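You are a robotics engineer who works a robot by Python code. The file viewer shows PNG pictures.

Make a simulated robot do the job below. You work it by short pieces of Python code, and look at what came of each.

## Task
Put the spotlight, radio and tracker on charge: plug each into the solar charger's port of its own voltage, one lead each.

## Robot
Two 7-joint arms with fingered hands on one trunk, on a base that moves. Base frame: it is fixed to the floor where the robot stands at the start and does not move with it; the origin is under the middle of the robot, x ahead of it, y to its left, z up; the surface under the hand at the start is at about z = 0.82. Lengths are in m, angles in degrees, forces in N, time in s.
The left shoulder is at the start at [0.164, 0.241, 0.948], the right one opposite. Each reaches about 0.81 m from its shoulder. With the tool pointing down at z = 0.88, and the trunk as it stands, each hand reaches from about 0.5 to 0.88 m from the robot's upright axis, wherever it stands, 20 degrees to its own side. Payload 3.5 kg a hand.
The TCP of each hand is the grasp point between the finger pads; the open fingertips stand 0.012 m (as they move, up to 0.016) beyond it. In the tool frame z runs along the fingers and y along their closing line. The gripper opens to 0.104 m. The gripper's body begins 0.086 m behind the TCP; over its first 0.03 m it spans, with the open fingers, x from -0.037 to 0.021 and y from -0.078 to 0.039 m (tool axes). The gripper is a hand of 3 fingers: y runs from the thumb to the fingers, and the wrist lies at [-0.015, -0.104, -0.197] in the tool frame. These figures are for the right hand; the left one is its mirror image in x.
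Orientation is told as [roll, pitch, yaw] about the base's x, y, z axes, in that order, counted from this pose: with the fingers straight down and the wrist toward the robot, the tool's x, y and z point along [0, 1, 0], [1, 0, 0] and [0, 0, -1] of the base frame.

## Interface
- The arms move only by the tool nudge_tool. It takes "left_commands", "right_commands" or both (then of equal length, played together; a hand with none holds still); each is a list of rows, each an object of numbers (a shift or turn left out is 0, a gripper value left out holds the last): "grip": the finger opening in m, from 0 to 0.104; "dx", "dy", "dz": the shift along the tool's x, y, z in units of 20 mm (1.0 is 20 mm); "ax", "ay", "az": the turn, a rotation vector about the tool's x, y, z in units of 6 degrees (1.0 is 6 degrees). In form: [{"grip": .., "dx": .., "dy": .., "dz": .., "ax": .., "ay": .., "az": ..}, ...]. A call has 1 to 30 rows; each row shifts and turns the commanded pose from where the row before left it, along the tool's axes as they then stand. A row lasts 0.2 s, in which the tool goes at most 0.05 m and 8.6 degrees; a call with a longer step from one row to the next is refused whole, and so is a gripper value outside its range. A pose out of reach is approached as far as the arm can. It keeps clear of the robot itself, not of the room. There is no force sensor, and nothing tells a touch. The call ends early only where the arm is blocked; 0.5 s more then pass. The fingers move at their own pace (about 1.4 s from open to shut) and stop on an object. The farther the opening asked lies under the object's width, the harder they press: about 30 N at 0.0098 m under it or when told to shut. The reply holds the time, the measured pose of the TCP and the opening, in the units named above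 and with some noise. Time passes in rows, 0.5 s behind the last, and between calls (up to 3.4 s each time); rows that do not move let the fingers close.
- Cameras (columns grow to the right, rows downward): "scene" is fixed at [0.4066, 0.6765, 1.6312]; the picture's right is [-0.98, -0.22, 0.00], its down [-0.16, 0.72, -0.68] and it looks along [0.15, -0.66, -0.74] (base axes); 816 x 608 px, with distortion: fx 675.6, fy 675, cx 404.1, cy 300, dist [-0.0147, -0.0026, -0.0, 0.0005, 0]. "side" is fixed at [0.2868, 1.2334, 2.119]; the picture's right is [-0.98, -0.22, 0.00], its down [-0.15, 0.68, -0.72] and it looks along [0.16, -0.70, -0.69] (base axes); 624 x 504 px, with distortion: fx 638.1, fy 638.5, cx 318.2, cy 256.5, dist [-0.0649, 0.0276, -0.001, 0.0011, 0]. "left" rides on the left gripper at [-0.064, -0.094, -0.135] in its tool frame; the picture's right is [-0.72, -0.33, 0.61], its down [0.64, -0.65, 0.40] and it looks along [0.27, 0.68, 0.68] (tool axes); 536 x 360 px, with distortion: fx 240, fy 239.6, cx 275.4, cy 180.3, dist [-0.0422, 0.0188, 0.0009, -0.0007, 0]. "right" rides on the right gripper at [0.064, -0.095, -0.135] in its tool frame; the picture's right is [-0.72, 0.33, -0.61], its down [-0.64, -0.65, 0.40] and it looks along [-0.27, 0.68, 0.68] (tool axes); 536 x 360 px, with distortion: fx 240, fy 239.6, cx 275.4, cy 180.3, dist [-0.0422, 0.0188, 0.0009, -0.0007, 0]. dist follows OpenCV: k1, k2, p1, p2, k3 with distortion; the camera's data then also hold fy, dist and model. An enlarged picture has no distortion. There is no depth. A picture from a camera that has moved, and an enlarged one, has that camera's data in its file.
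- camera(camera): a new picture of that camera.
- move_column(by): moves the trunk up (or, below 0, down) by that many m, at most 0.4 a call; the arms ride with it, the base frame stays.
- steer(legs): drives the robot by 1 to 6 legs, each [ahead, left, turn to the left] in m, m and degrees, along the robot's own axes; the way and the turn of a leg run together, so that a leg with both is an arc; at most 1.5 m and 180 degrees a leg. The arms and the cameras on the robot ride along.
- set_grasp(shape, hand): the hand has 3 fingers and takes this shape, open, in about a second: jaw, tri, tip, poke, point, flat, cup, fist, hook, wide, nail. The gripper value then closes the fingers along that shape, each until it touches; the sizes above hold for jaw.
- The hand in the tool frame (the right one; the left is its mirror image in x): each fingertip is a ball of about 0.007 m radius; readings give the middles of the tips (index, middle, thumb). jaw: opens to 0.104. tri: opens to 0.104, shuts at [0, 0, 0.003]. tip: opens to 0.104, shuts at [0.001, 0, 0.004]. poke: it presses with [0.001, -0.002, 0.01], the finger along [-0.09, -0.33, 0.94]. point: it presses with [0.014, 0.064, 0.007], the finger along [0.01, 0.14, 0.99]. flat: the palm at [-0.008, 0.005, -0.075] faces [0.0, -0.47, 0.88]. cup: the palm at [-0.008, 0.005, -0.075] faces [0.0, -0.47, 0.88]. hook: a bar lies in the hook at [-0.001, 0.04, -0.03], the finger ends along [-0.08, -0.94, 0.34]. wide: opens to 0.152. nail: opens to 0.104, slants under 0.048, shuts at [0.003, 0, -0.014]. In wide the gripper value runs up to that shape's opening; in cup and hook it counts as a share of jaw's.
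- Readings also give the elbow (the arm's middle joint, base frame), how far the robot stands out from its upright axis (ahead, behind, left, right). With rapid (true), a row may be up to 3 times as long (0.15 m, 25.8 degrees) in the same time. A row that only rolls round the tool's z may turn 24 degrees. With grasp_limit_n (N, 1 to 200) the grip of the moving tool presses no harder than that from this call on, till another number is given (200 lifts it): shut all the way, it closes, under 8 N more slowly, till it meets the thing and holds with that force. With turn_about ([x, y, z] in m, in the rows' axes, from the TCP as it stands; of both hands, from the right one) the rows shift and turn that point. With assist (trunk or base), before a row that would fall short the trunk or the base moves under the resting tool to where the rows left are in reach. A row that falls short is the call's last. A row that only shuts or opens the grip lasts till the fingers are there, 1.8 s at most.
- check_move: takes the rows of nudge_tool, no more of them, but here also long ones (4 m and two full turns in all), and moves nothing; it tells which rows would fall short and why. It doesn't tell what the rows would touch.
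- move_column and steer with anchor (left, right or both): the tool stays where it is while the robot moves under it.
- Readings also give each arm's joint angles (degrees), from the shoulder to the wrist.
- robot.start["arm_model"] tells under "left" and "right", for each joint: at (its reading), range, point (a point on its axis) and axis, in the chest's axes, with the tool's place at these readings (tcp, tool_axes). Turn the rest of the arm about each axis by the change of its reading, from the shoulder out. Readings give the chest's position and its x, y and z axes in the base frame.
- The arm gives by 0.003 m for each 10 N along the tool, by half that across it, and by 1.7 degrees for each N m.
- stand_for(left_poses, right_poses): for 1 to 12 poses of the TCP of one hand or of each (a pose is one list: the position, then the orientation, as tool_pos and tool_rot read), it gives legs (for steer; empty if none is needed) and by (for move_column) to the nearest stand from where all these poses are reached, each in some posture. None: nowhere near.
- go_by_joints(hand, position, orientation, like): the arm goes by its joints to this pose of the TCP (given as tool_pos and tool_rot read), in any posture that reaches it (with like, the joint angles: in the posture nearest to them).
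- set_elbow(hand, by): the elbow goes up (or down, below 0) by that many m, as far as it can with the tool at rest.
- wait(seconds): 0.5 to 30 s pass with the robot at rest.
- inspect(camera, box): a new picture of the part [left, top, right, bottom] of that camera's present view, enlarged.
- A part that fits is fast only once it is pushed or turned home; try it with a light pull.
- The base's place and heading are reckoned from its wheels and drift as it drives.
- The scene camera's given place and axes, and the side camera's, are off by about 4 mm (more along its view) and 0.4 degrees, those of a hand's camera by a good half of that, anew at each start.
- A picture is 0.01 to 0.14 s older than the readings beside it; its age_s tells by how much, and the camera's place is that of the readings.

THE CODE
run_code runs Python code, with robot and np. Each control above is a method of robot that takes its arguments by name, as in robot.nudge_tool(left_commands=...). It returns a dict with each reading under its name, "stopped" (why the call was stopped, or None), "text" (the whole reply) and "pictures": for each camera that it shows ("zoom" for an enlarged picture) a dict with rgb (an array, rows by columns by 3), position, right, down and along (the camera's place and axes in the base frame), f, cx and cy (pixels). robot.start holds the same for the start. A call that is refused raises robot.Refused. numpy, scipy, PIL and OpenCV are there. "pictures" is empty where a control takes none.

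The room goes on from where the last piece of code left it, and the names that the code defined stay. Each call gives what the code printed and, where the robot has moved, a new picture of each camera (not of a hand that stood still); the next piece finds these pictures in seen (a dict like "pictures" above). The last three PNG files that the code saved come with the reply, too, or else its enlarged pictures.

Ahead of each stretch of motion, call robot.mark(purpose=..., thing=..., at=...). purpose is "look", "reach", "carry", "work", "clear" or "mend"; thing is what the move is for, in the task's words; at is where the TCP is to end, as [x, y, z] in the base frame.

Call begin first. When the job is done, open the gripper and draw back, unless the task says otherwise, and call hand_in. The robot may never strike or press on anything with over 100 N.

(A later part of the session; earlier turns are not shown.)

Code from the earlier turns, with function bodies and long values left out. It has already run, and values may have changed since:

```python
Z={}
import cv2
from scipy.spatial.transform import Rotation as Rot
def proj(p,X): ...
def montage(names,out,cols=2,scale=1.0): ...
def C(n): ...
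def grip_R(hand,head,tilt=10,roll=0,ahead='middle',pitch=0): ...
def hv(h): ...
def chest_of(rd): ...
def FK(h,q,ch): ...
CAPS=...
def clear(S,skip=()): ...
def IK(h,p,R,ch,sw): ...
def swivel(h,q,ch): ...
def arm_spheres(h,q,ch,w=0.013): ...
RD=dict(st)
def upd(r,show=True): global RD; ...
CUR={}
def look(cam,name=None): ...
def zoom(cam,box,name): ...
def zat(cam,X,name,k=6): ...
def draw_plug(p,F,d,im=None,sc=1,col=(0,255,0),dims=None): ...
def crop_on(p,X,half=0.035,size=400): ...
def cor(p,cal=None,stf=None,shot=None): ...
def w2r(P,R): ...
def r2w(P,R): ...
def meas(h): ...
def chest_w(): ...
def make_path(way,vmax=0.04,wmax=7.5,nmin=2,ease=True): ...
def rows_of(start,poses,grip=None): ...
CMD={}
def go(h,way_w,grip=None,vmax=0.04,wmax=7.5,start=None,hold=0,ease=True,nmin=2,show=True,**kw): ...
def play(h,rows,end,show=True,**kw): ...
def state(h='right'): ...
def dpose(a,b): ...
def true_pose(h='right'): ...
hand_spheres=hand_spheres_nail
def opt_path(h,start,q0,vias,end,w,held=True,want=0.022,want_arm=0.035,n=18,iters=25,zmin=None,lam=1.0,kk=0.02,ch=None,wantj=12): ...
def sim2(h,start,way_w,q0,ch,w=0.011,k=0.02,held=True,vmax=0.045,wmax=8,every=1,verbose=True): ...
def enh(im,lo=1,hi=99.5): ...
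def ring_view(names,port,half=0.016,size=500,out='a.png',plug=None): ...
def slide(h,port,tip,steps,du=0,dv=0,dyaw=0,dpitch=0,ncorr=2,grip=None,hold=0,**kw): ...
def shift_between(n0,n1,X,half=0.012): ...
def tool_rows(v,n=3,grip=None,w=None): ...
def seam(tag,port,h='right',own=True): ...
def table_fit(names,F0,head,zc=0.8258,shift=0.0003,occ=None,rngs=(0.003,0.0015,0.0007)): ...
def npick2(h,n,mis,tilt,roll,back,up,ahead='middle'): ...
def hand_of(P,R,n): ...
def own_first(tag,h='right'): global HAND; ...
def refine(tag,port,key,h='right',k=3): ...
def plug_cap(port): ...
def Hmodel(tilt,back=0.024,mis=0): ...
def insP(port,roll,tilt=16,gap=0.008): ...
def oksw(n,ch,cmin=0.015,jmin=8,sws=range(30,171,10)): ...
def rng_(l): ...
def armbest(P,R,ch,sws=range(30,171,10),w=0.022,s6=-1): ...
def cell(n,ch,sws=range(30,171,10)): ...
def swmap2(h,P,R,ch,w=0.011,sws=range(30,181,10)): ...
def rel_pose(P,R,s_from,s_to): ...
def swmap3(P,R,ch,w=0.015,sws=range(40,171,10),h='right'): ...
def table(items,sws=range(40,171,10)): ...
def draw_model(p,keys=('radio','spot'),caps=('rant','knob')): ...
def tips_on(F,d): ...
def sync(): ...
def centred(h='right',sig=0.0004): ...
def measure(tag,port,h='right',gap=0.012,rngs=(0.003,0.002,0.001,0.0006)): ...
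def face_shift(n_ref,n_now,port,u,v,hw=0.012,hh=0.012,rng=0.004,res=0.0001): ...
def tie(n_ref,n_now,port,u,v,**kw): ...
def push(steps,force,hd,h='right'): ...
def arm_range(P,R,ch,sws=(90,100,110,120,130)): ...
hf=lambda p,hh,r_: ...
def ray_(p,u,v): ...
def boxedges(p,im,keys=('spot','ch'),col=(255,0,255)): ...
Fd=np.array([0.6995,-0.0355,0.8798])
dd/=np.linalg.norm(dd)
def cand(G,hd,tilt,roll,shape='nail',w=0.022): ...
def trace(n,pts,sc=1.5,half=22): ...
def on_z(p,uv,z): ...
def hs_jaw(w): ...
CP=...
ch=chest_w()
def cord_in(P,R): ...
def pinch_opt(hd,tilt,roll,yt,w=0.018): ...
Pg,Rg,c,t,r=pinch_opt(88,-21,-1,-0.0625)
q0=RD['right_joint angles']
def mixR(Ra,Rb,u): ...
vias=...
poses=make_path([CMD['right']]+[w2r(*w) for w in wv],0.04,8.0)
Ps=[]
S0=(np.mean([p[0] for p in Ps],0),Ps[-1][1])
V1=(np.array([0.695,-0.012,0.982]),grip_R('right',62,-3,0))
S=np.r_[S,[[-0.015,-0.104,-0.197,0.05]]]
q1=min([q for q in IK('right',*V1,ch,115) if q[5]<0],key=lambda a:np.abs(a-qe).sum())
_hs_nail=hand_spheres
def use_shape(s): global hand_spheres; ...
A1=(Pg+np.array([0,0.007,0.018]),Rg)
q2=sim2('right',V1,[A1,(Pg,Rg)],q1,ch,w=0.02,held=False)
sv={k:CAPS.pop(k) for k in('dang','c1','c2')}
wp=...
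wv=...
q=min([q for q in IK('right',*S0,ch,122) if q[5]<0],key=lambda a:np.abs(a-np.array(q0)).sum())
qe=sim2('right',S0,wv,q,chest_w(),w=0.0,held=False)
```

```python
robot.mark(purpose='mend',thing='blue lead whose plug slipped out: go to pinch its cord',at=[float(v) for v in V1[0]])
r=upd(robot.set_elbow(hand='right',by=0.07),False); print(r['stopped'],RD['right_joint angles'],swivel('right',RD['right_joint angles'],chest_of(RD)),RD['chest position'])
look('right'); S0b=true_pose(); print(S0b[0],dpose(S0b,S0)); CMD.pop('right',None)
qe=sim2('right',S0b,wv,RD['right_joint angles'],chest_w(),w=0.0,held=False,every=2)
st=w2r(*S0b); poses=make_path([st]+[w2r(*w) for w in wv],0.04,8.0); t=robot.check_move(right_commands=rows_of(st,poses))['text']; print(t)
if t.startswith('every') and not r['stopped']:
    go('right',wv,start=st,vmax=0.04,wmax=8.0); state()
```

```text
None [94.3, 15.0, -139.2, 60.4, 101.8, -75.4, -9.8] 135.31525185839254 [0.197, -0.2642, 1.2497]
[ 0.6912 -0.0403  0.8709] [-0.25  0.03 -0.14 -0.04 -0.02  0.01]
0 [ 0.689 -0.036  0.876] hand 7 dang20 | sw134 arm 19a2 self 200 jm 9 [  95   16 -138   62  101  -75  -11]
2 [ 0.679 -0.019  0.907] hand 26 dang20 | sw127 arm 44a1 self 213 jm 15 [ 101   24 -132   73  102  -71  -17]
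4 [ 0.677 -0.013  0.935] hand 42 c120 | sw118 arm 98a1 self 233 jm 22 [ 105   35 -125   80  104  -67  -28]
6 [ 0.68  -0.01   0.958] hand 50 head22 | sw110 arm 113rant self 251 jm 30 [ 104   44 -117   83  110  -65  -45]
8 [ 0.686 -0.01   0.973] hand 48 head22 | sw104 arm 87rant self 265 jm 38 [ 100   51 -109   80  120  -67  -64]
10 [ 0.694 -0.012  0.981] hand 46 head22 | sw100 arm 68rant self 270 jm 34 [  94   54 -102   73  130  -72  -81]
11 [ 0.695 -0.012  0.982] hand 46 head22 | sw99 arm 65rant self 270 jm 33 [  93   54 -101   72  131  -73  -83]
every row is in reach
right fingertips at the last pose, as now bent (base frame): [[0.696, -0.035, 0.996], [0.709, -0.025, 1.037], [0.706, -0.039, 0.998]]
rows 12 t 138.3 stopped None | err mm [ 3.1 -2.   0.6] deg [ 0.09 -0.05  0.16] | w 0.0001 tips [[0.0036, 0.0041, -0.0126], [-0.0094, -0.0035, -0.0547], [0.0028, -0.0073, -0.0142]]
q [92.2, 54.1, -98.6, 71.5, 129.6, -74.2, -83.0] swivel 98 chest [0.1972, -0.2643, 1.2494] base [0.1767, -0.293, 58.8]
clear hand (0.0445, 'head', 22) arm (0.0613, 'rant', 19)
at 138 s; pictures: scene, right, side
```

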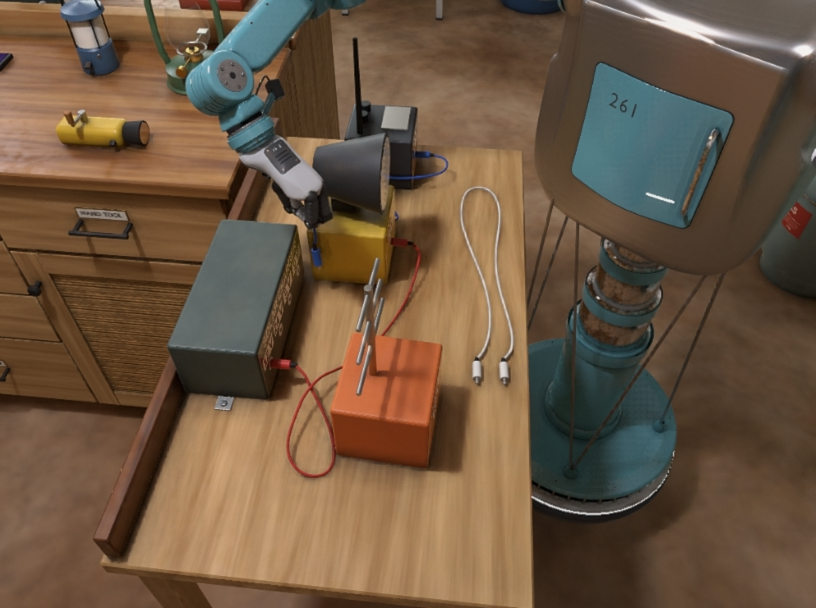

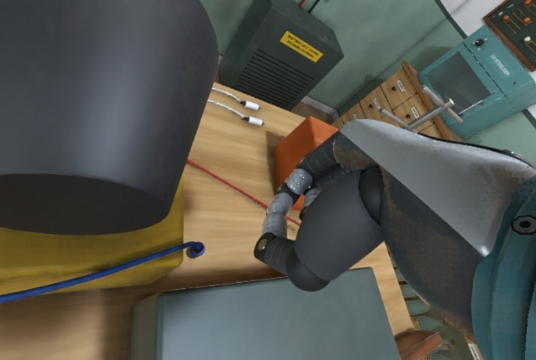

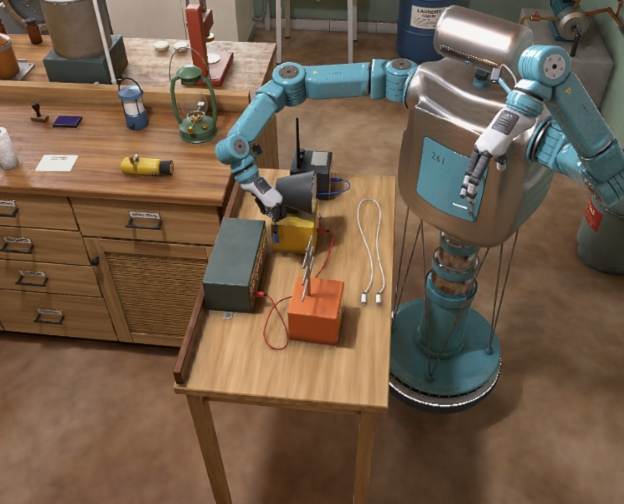

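```python
r=upd(robot.set_grasp(shape='jaw',hand='right'),False); use_shape('jaw'); print(r['stopped'],RD['right_gripper_width'],RD['right_fingertips'])
for k in('scene','side','right'): look(k,k+'m1')
X=np.array([0.706,-0.055,0.92])
zat('right',X,'rm1',3); zat('scene',X,'sm1',8); zat('side',X,'dm1',8)
print(true_pose()[0],r2w(*meas('right'))[0])
ims=[]
for n in('rm1','sm1','dm1'):
    p=crop_on(C(n),X,0.055,600); im=draw_plug(p,Fd,dd)
    for c in CP: uv=proj(p,c); cv2.circle(im,(int(uv[0]),int(uv[1])),2,(255,0,0),-1)
    ims.append(im)
montage(ims,'fit.png',cols=3)
```

```text
None 0.0957 [[0.0052, 0.0538, 0.004], [-0.0109, 0.0544, 0.004], [0.0008, -0.0552, 0.003]]
[ 0.6971 -0.0139  0.9826] [ 0.6981 -0.0137  0.9824]
at 139 s; pictures: scene, right, side, fit.png
```

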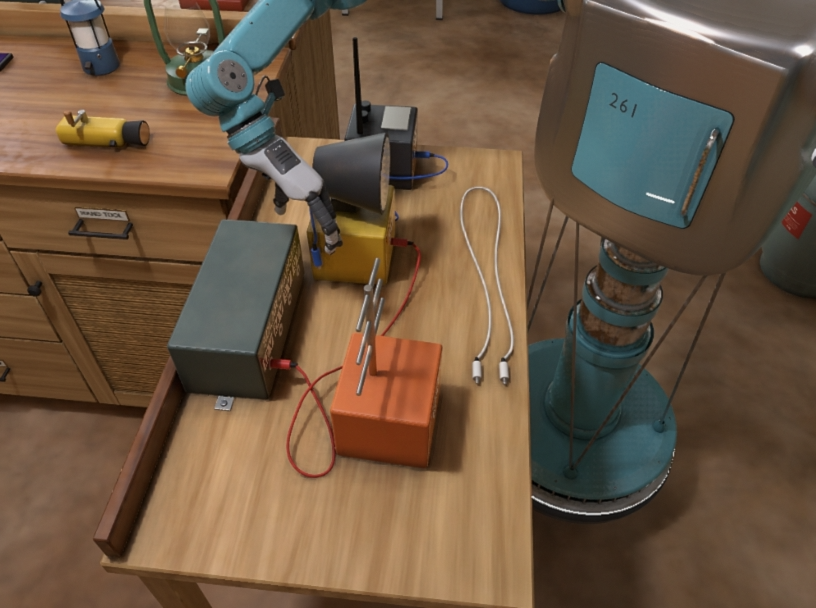

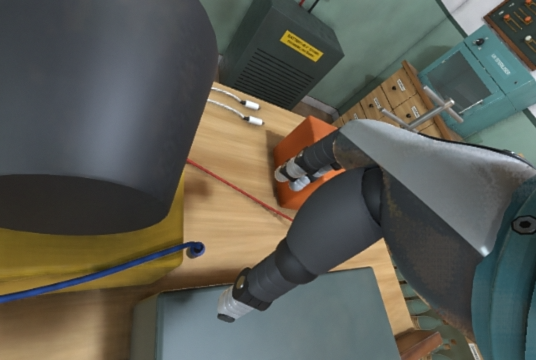

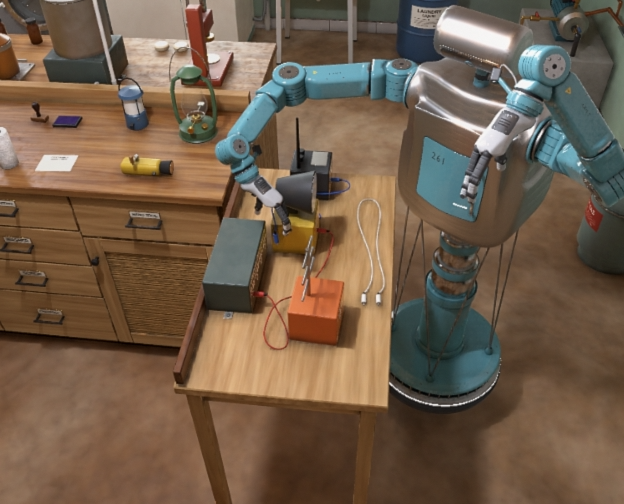

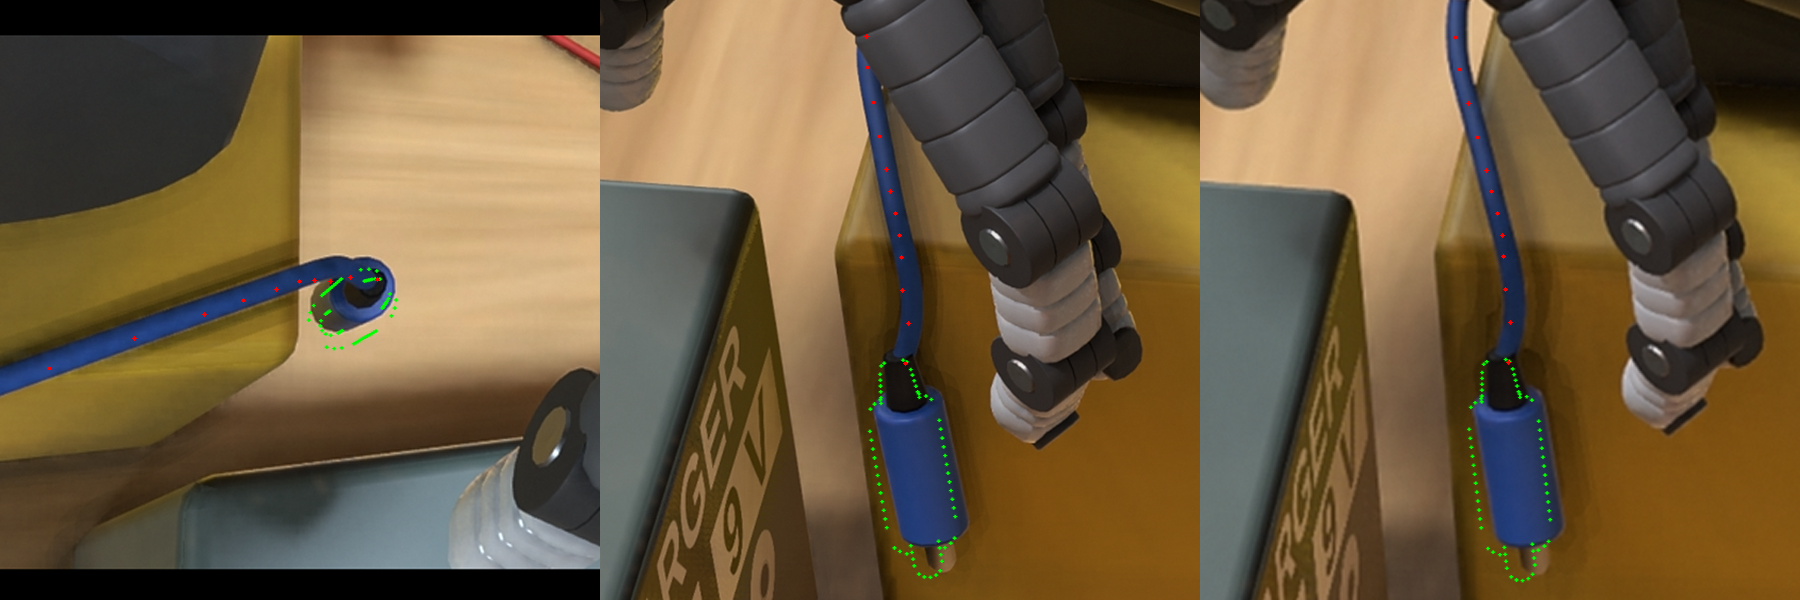

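```python
look('right'); Sa=true_pose(); Sa=((Sa[0]+r2w(*meas('right'))[0])/2,Sa[1]); st=w2r(*Sa)
Pg2=Pg+np.array([-0.0005,0,0]); A0=(Pg2-0.028*Rg[:,2],mixR(Sa[1],Rg,0.9)); A1=(Pg2-0.010*Rg[:,2],Rg)
qe=sim2('right',Sa,[A0,A1],RD['right_joint angles'],chest_w(),w=0.03,held=False,vmax=0.02,wmax=7)
poses=make_path([st,w2r(*A0),w2r(*A1)],0.02,7); t=robot.check_move(right_commands=rows_of(st,poses))['text']; print(t)
if t.startswith('every'):
    robot.mark(purpose='mend',thing='cord of the blue lead',at=[float(v) for v in Pg2])
    go('right',[A0,A1],grip={0:0.018},start=st,vmax=0.02,wmax=7,grasp_limit_n=20); state()
    for k in('scene','side','right'): look(k,k+'m2')
    X=np.array([0.707,-0.06,0.935]); zat('right',X,'rm2',4); zat('scene',X,'sm2',8); zat('side',X,'dm2',8)
    P,R=true_pose(); print(dpose((P,R),A1),cord_in(P,R)*1000)
    ims=[]
    for n in('rm2','sm2','dm2'):
        p=crop_on(C(n),X,0.04,600); im=p['rgb'].copy()
        for c in CP: uv=proj(p,c); cv2.circle(im,(int(uv[0]),int(uv[1])),2,(255,0,0),-1)
        for t_ in RD['right_fingertips']: uv=proj(p,P+R@np.array(t_)); cv2.circle(im,(int(uv[0]),int(uv[1])),52,(0,255,0),1)
        ims.append(im)
    montage(ims,'fit.png',cols=3)
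```

```text
0 [ 0.698 -0.015  0.982] hand 44 ch20 | sw98 arm 62rant self 269 jm 35 [ 92  53 -98  70 129 -76 -84]
1 [ 0.701 -0.021  0.982] hand 43 ch20 | sw98 arm 64rant self 264 jm 33 [ 92  50 -98  65 130 -82 -86]
2 [ 0.703 -0.028  0.98 ] hand 41 ch20 | sw98 arm 69rant self 257 jm 26 [ 91  47 -98  59 129 -89 -91]
3 [ 0.706 -0.035  0.976] hand 37 ch20 | sw99 arm 75rant self 250 jm 20 [ 90  43 -98  53 129 -95 -95]
4 [ 0.708 -0.044  0.97 ] hand 28 head2 | sw100 arm 83rant self 242 jm 14 [  89   39  -99   46  127 -101 -100]
5 [ 0.708 -0.053  0.959] hand 19 ch20 | sw101 arm 90rant self 235 jm 9 [  87   35 -100   40  126 -106 -105]
6 [ 0.708 -0.057  0.949] hand 10 ch20 | sw102 arm 87head self 232 jm 8 [  86   34  -99   38  125 -107 -107]
7 [ 0.708 -0.058  0.946] hand 7 ch20 | sw101 arm 83head self 231 jm 8 [  85   34  -99   37  124 -107 -107]
every row is in reach
right fingertips at the last pose, as now bent (base frame): [[0.656, -0.081, 0.946], [0.652, -0.066, 0.94], [0.769, -0.082, 0.943]]
rows 8 t 141.5 stopped None | err mm [-0.2  0.   0.9] deg [ 0.21  0.18 -0.15] | w 0.0183 tips [[0.0061, 0.0134, 0.003], [-0.0111, 0.0145, 0.004], [0.0007, -0.0144, 0.0018]]
q [85.8, 33.3, -101.5, 36.8, 126.1, -106.6, -107.9] swivel 104 chest [0.1972, -0.2643, 1.2494] base [0.1767, -0.293, 58.8]
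clear hand (0.0063, 'spot', 20) arm (0.0845, 'head', 16)
[-0.47  0.08 -0.97  0.17  0.03 -0.17] [[-3.9516 13.6708]
 [-0.7686 12.3845]
 [ 2.9396 15.3211]]
at 142 s; pictures: scene, right, side, fit.png
```

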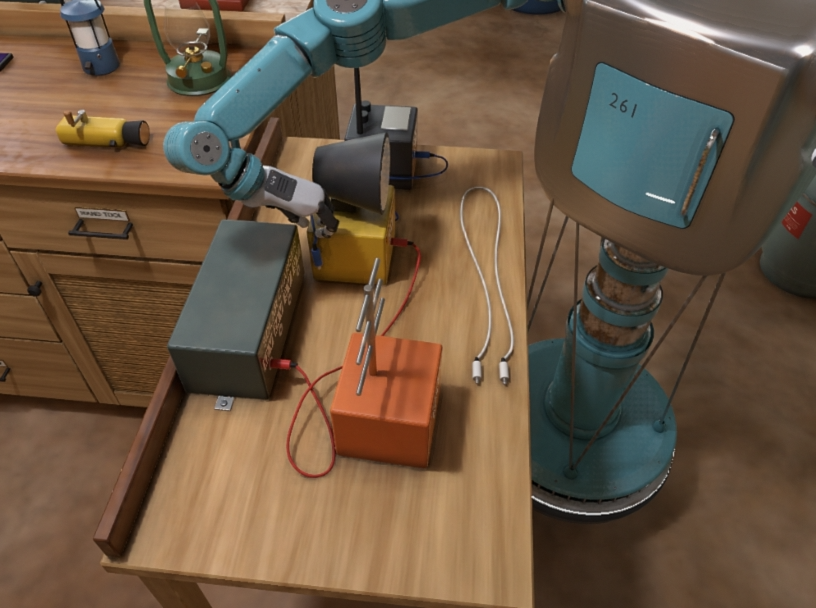

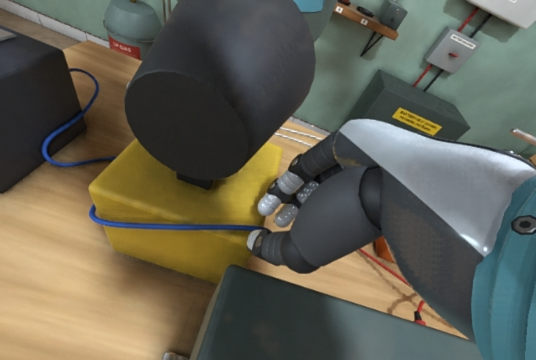

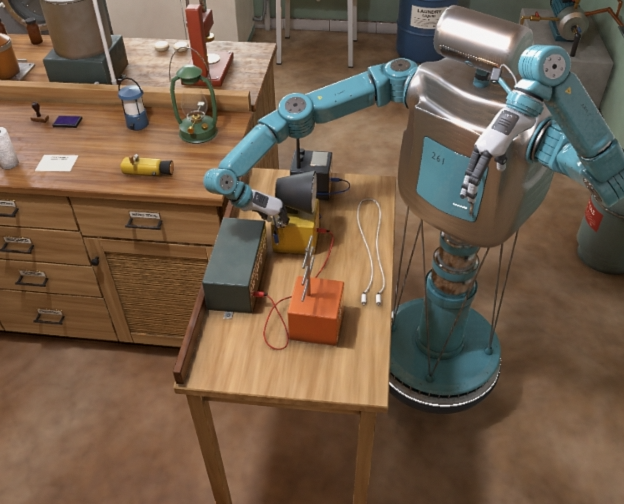

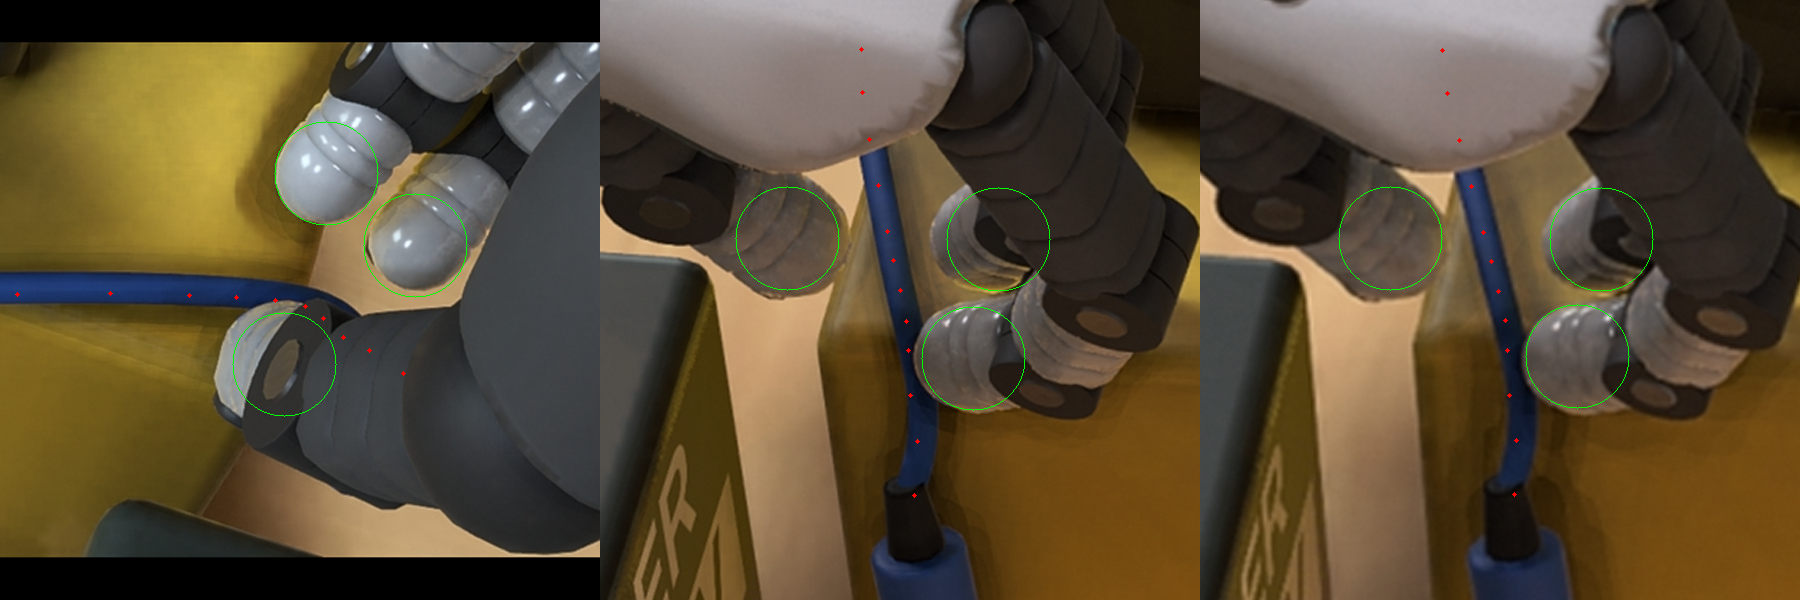

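```python
P,R=r2w(*CMD['right']); Pe=P+0.0117*R[:,2]
rows=rows_of(w2r(P,R),[w2r(P+0.007*R[:,2],R),w2r(Pe,R)])+[{'grip':0.0},{'dx':0.0}]
play('right',rows,w2r(Pe,R),grasp_limit_n=15)
for k in('scene','side','right'): look(k,k+'m3')
X=np.array([0.707,-0.06,0.935]); zat('right',X,'rm3',4); zat('scene',X,'sm3',8); zat('side',X,'dm3',8)
montage([crop_on(C(n),X,0.04,600)['rgb'] for n in('rm3','sm3','dm3')],'fit.png',cols=3)
for k in('dang','c1','c2'): CAPS.pop(k,None)
q3=sim2('right',(Pe,R),wp,RD['right_joint angles'],chest_w(),w=0.004,held=False,vmax=0.025)
```

```text
rows 4 t 143.4 stopped None | err mm [2.1 1.6 1.5] deg [ 0.49 -0.24 -0.35] | w 0.0128 tips [[0.0066, 0.0051, 0.0004], [-0.0113, 0.0094, 0.0026], [0.0006, -0.0091, 0.0011]]
q [85.1, 34.0, -101.2, 37.6, 125.5, -105.5, -108.1] swivel 104 chest [0.1965, -0.2629, 1.2495] base [0.1768, -0.293, 58.8]
0 [ 0.71  -0.058  0.938] hand -2 spot20 | sw103 arm 81head self 232 jm 10 [  85   34 -100   38  125 -105 -108]
1 [ 0.718 -0.045  0.946] hand 7 ch20 | sw101 arm 90head self 232 jm 11 [  86   34  -99   36  125 -104 -109]
2 [ 0.719 -0.021  0.947] hand 7 ch20 | sw99 arm 87rant self 235 jm 16 [  86   35  -96   38  125  -99 -110]
3 [0.718 0.002 0.946] hand 6 ch20 | sw96 arm 83rant self 237 jm 21 [  85   36  -93   41  125  -94 -111]
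4 [0.717 0.025 0.945] hand 5 ch20 | sw94 arm 78rant self 238 jm 26 [  85   37  -91   43  125  -89 -112]
5 [0.714 0.048 0.945] hand 4 ch20 | sw92 arm 71rant self 240 jm 33 [  83   39  -88   46  125  -82 -111]
6 [0.708 0.071 0.944] hand 4 ch20 | sw90 arm 61rant self 244 jm 39 [  82   40  -87   52  125  -74 -108]
7 [0.702 0.093 0.944] hand 6 ch20 | sw89 arm 56rant self 245 jm 41 [  81   41  -85   56  123  -66 -104]
8 [0.696 0.116 0.946] hand 10 ch20 | sw89 arm 55rant self 244 jm 43 [ 81  41 -85  60 121 -58 -98]
9 [0.688 0.138 0.949] hand 15 ch20 | sw89 arm 58rant self 243 jm 47 [ 81  40 -86  63 117 -50 -90]
10 [0.684 0.151 0.951] hand 20 ch20 | sw90 arm 62rant self 242 jm 50 [ 82  40 -88  65 114 -46 -83]
11 [0.682 0.155 0.952] hand 21 ch20 | sw90 arm 64rant self 241 jm 52 [ 82  39 -88  66 112 -45 -81]
at 145 s; pictures: scene, right, side, fit.png
```

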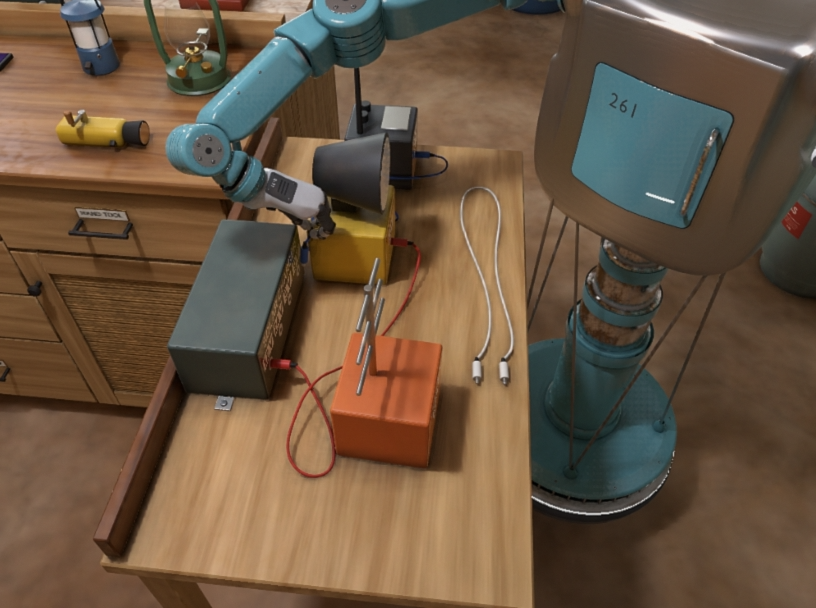

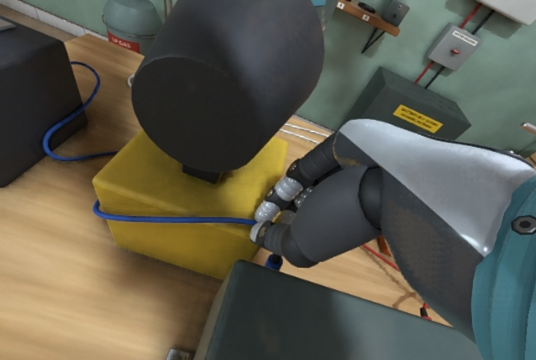

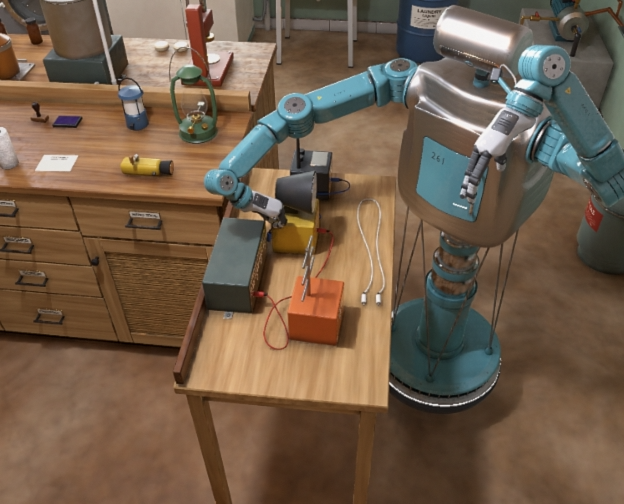

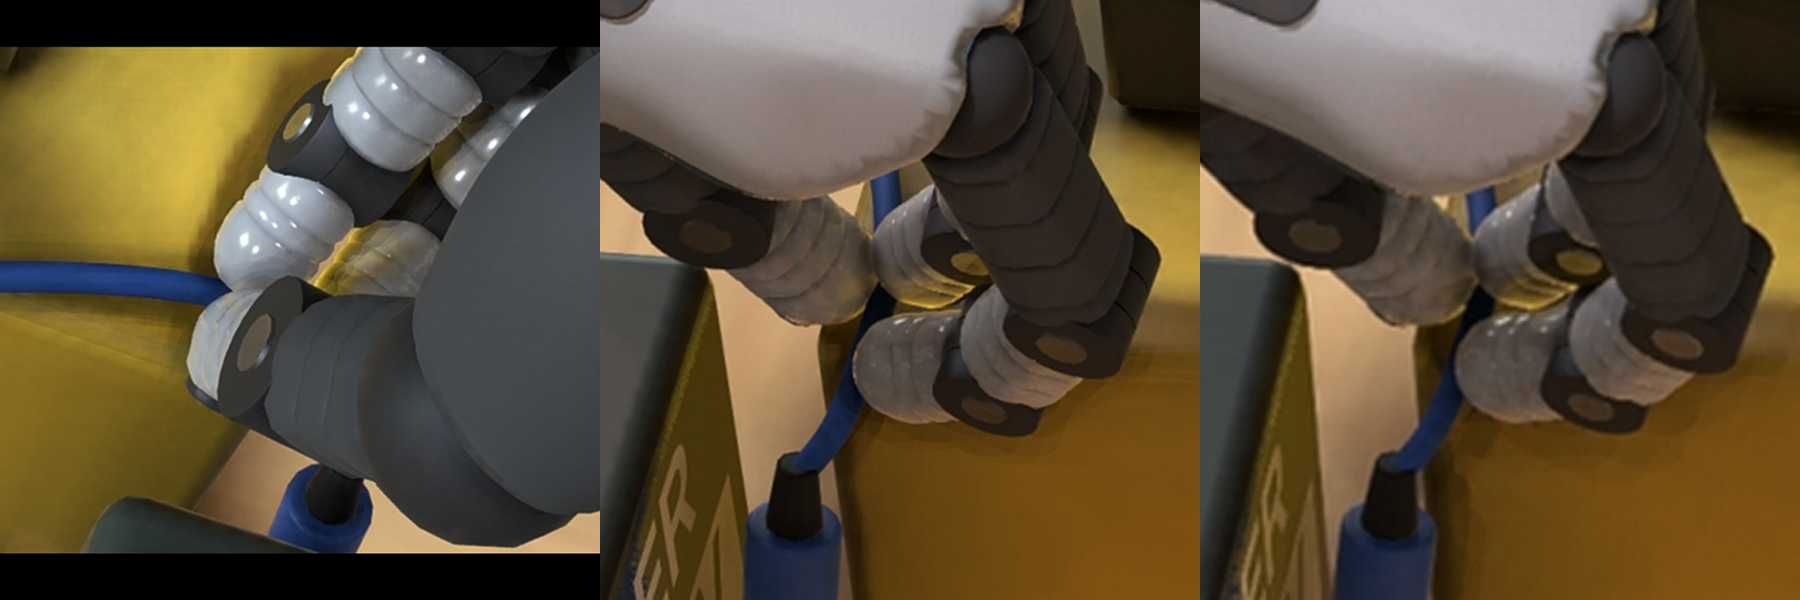

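```python
robot.mark(purpose='mend',thing='blue lead: draw slack through by its cord',at=[0.682,0.155,0.952])
go('right',[(np.array([0.714,-0.045,0.947]),grip_R('right',87,-16,0))],vmax=0.015,grasp_limit_n=15)
for k in('scene','side','right'): look(k,k+'m4')
X=np.array([0.712,-0.05,0.94]); zat('right',X,'rm4',4); zat('scene',X,'sm4',8); zat('side',X,'dm4',8)
montage([crop_on(C(n),X,0.045,600)['rgb'] for n in('rm4','sm4','dm4')],'fit.png',cols=3)
```

```text
rows 4 t 145.8 stopped None | err mm [-0.8  0.4 -0.1] deg [ 0.02  0.2  -0.14] | w 0.0053 tips [[0.0051, 0.006, 0.0027], [-0.0111, 0.0077, 0.0035], [0.001, -0.0046, 0.0006]]
q [86.6, 34.5, -101.6, 38.0, 127.2, -102.7, -109.3] swivel 104 chest [0.1966, -0.2673, 1.2528] base [0.1767, -0.293, 58.8]
at 146 s; pictures: scene, right, side, fit.png
```

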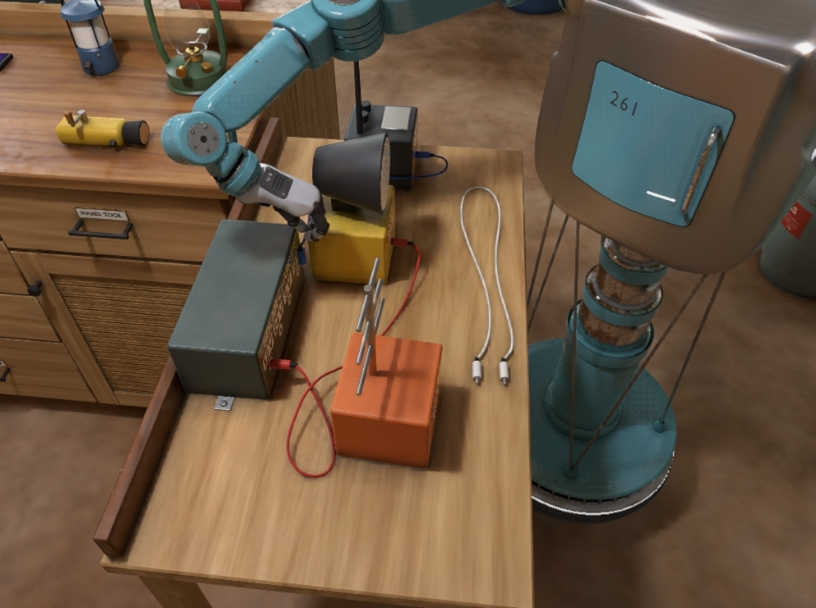

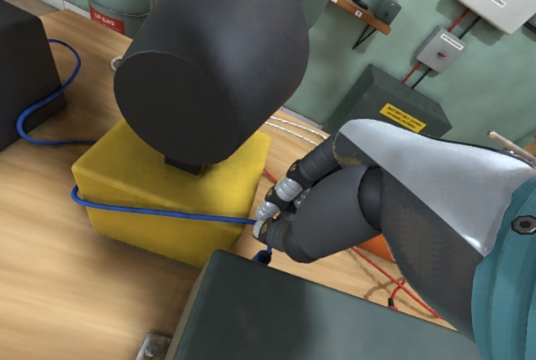

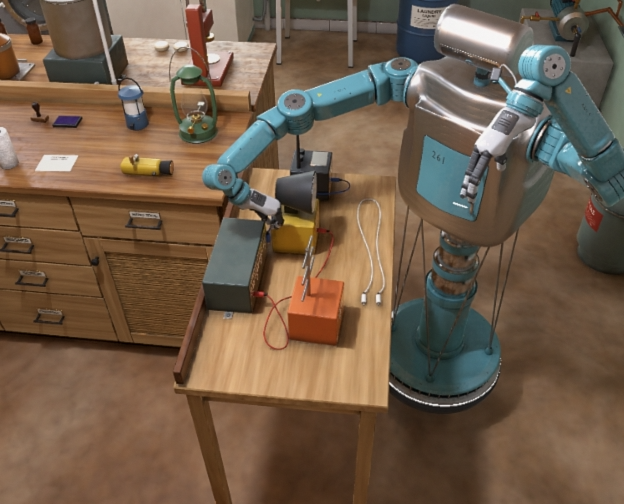

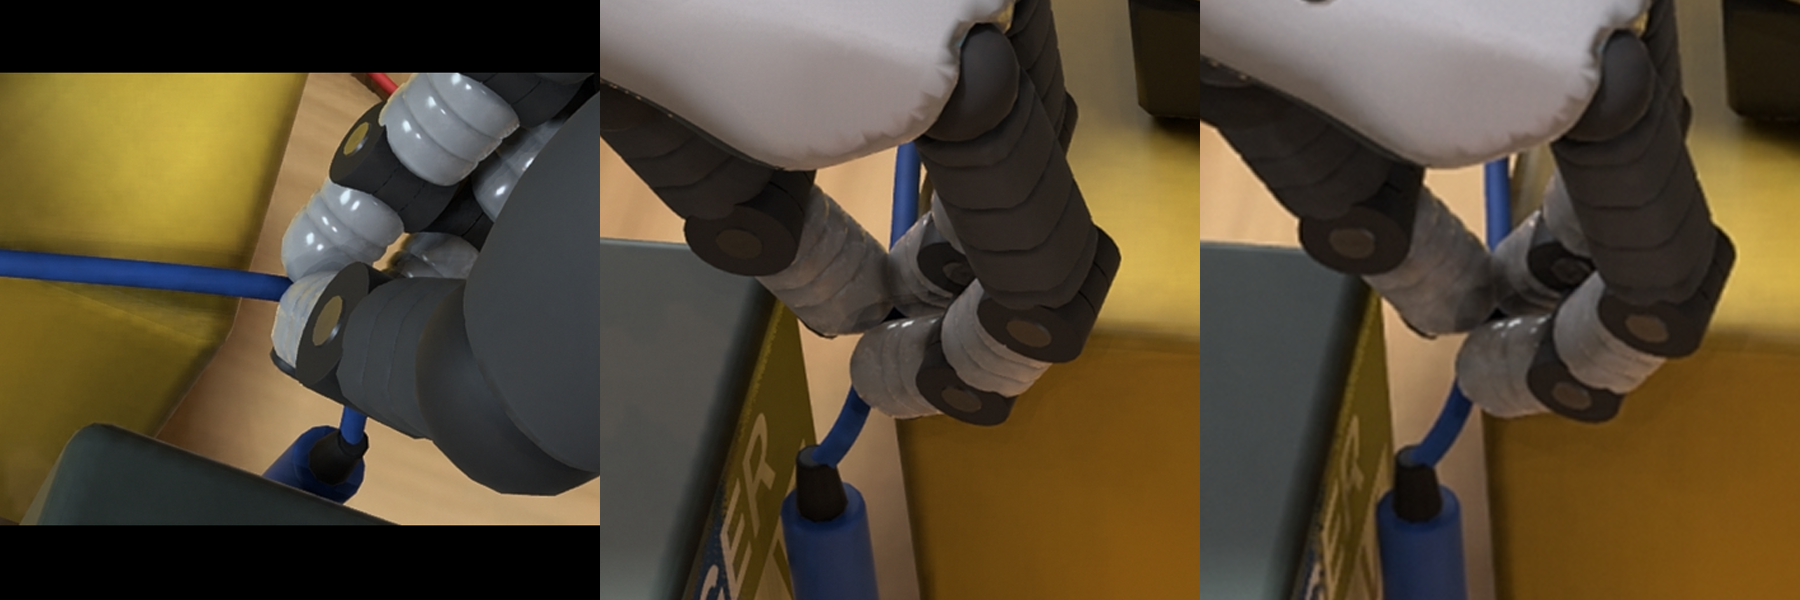

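```python
wp2=[(np.array([0.7135,0.03,0.945]),grip_R('right',83,4,0)),(np.array([0.700,0.09,0.944]),grip_R('right',74,16,0)),(np.array([0.682,0.15,0.952]),grip_R('right',58,22,0))]
go('right',wp2,vmax=0.025,grasp_limit_n=15); state()
for k in('scene','side','right'): look(k,k+'m5')
X=np.array([0.69,0.15,0.925]); zat('right',X,'rm5',3); zat('scene',X,'sm5',7); zat('side',X,'dm5',7)
montage([crop_on(C(n),X,0.06,600)['rgb'] for n in('rm5','sm5','dm5')],'fit.png',cols=3)
```

```text
rows 11 t 148.9 stopped None | err mm [-0.   0.5  1. ] deg [ 0.22  0.33 -0.14] | w 0.0 tips [[0.0062, 0.003, 0.0035], [-0.0097, 0.0035, 0.0027], [0.0001, 0.0, 0.0011]]
q [86.7, 37.9, -96.7, 62.1, 124.3, -45.6, -88.7] swivel 97 chest [0.1969, -0.2648, 1.2507] base [0.1767, -0.293, 58.8]
clear hand (0.0232, 'ch', 20) arm (0.0804, 'rant', 19)
at 149 s; pictures: scene, right, side, fit.png
```

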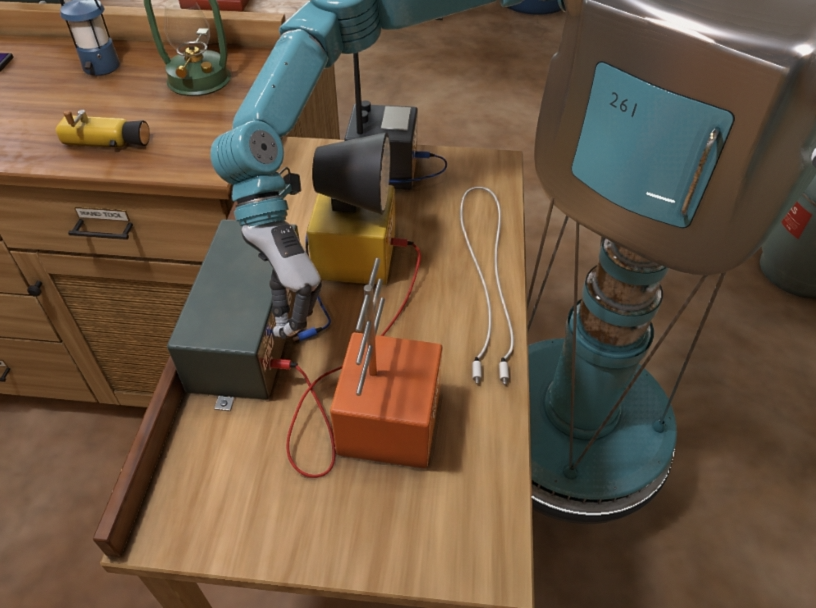

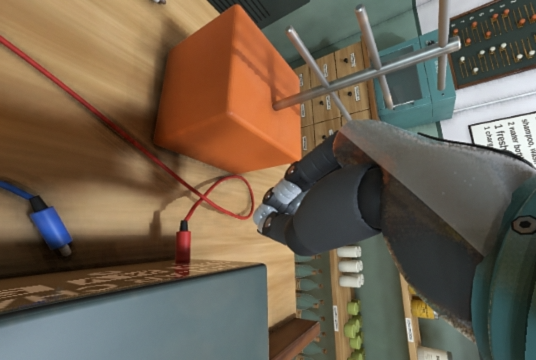

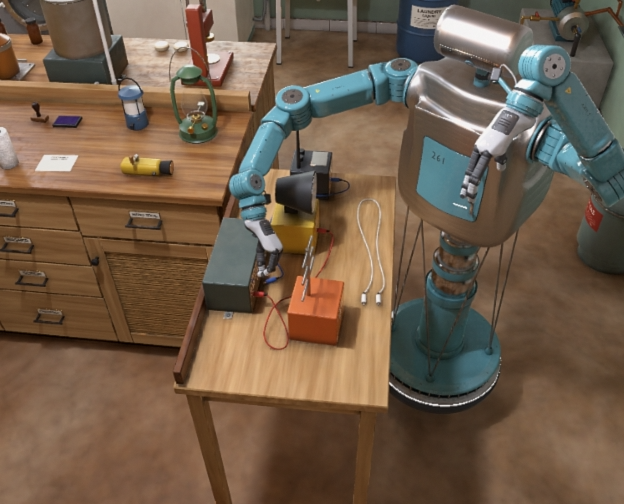

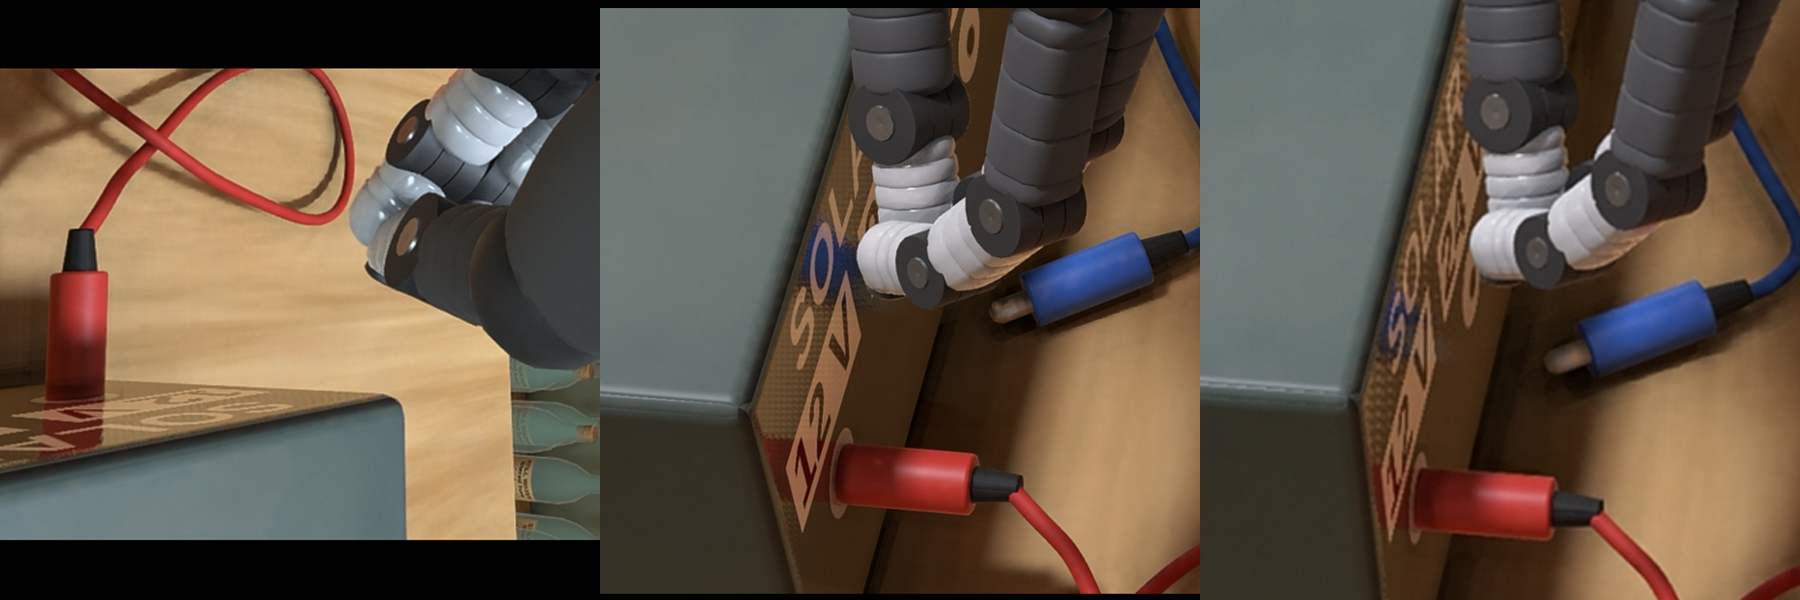

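```python
X0=on_z(C('sm5'),[proj(C('sm5'),X)],0.8257)
F0=on_z(cor(CUR['scene']),[(299,338)],0.8257)[0]; R0=on_z(cor(CUR['scene']),[(316,331)],0.8257)[0]; hd0=np.degrees(np.arctan2(*(F0-R0)[[1,0]])); print(F0,hd0)
Xc=F0-0.014*hv(hd0); zat('right',Xc,'rm6',4); zat('scene',Xc,'sm6',7); zat('side',Xc,'dm6',7)
Fb,hb=table_fit(['rm6','sm6','dm6'],F0,hd0,shift=0.0007); print(Fb,hb)
zoom('scene',[270,230,390,350],'a1'); zoom('side',[240,220,320,300],'a2'); zoom('scene',[360,130,480,230],'a3')
montage([cv2.resize(Z[n]['rgb'],(750,560)) for n in('a1','a2','a3')],'a.png',cols=2)
```

```text
[0.7003 0.0711 0.8257] 41.66929907985115
F [0.7014 0.0691 0.8258] sd [0.48 0.35 0.28] head 37.9 pitch -2.6 sd [0.1 0.1] n [65, 65, 65]  [-0.1  0.8  0.3 -0.9  0.1 -1. ]
[0.7014 0.0691 0.8258] 37.89876633191085
at 149 s; pictures: fit.png, a.png
```

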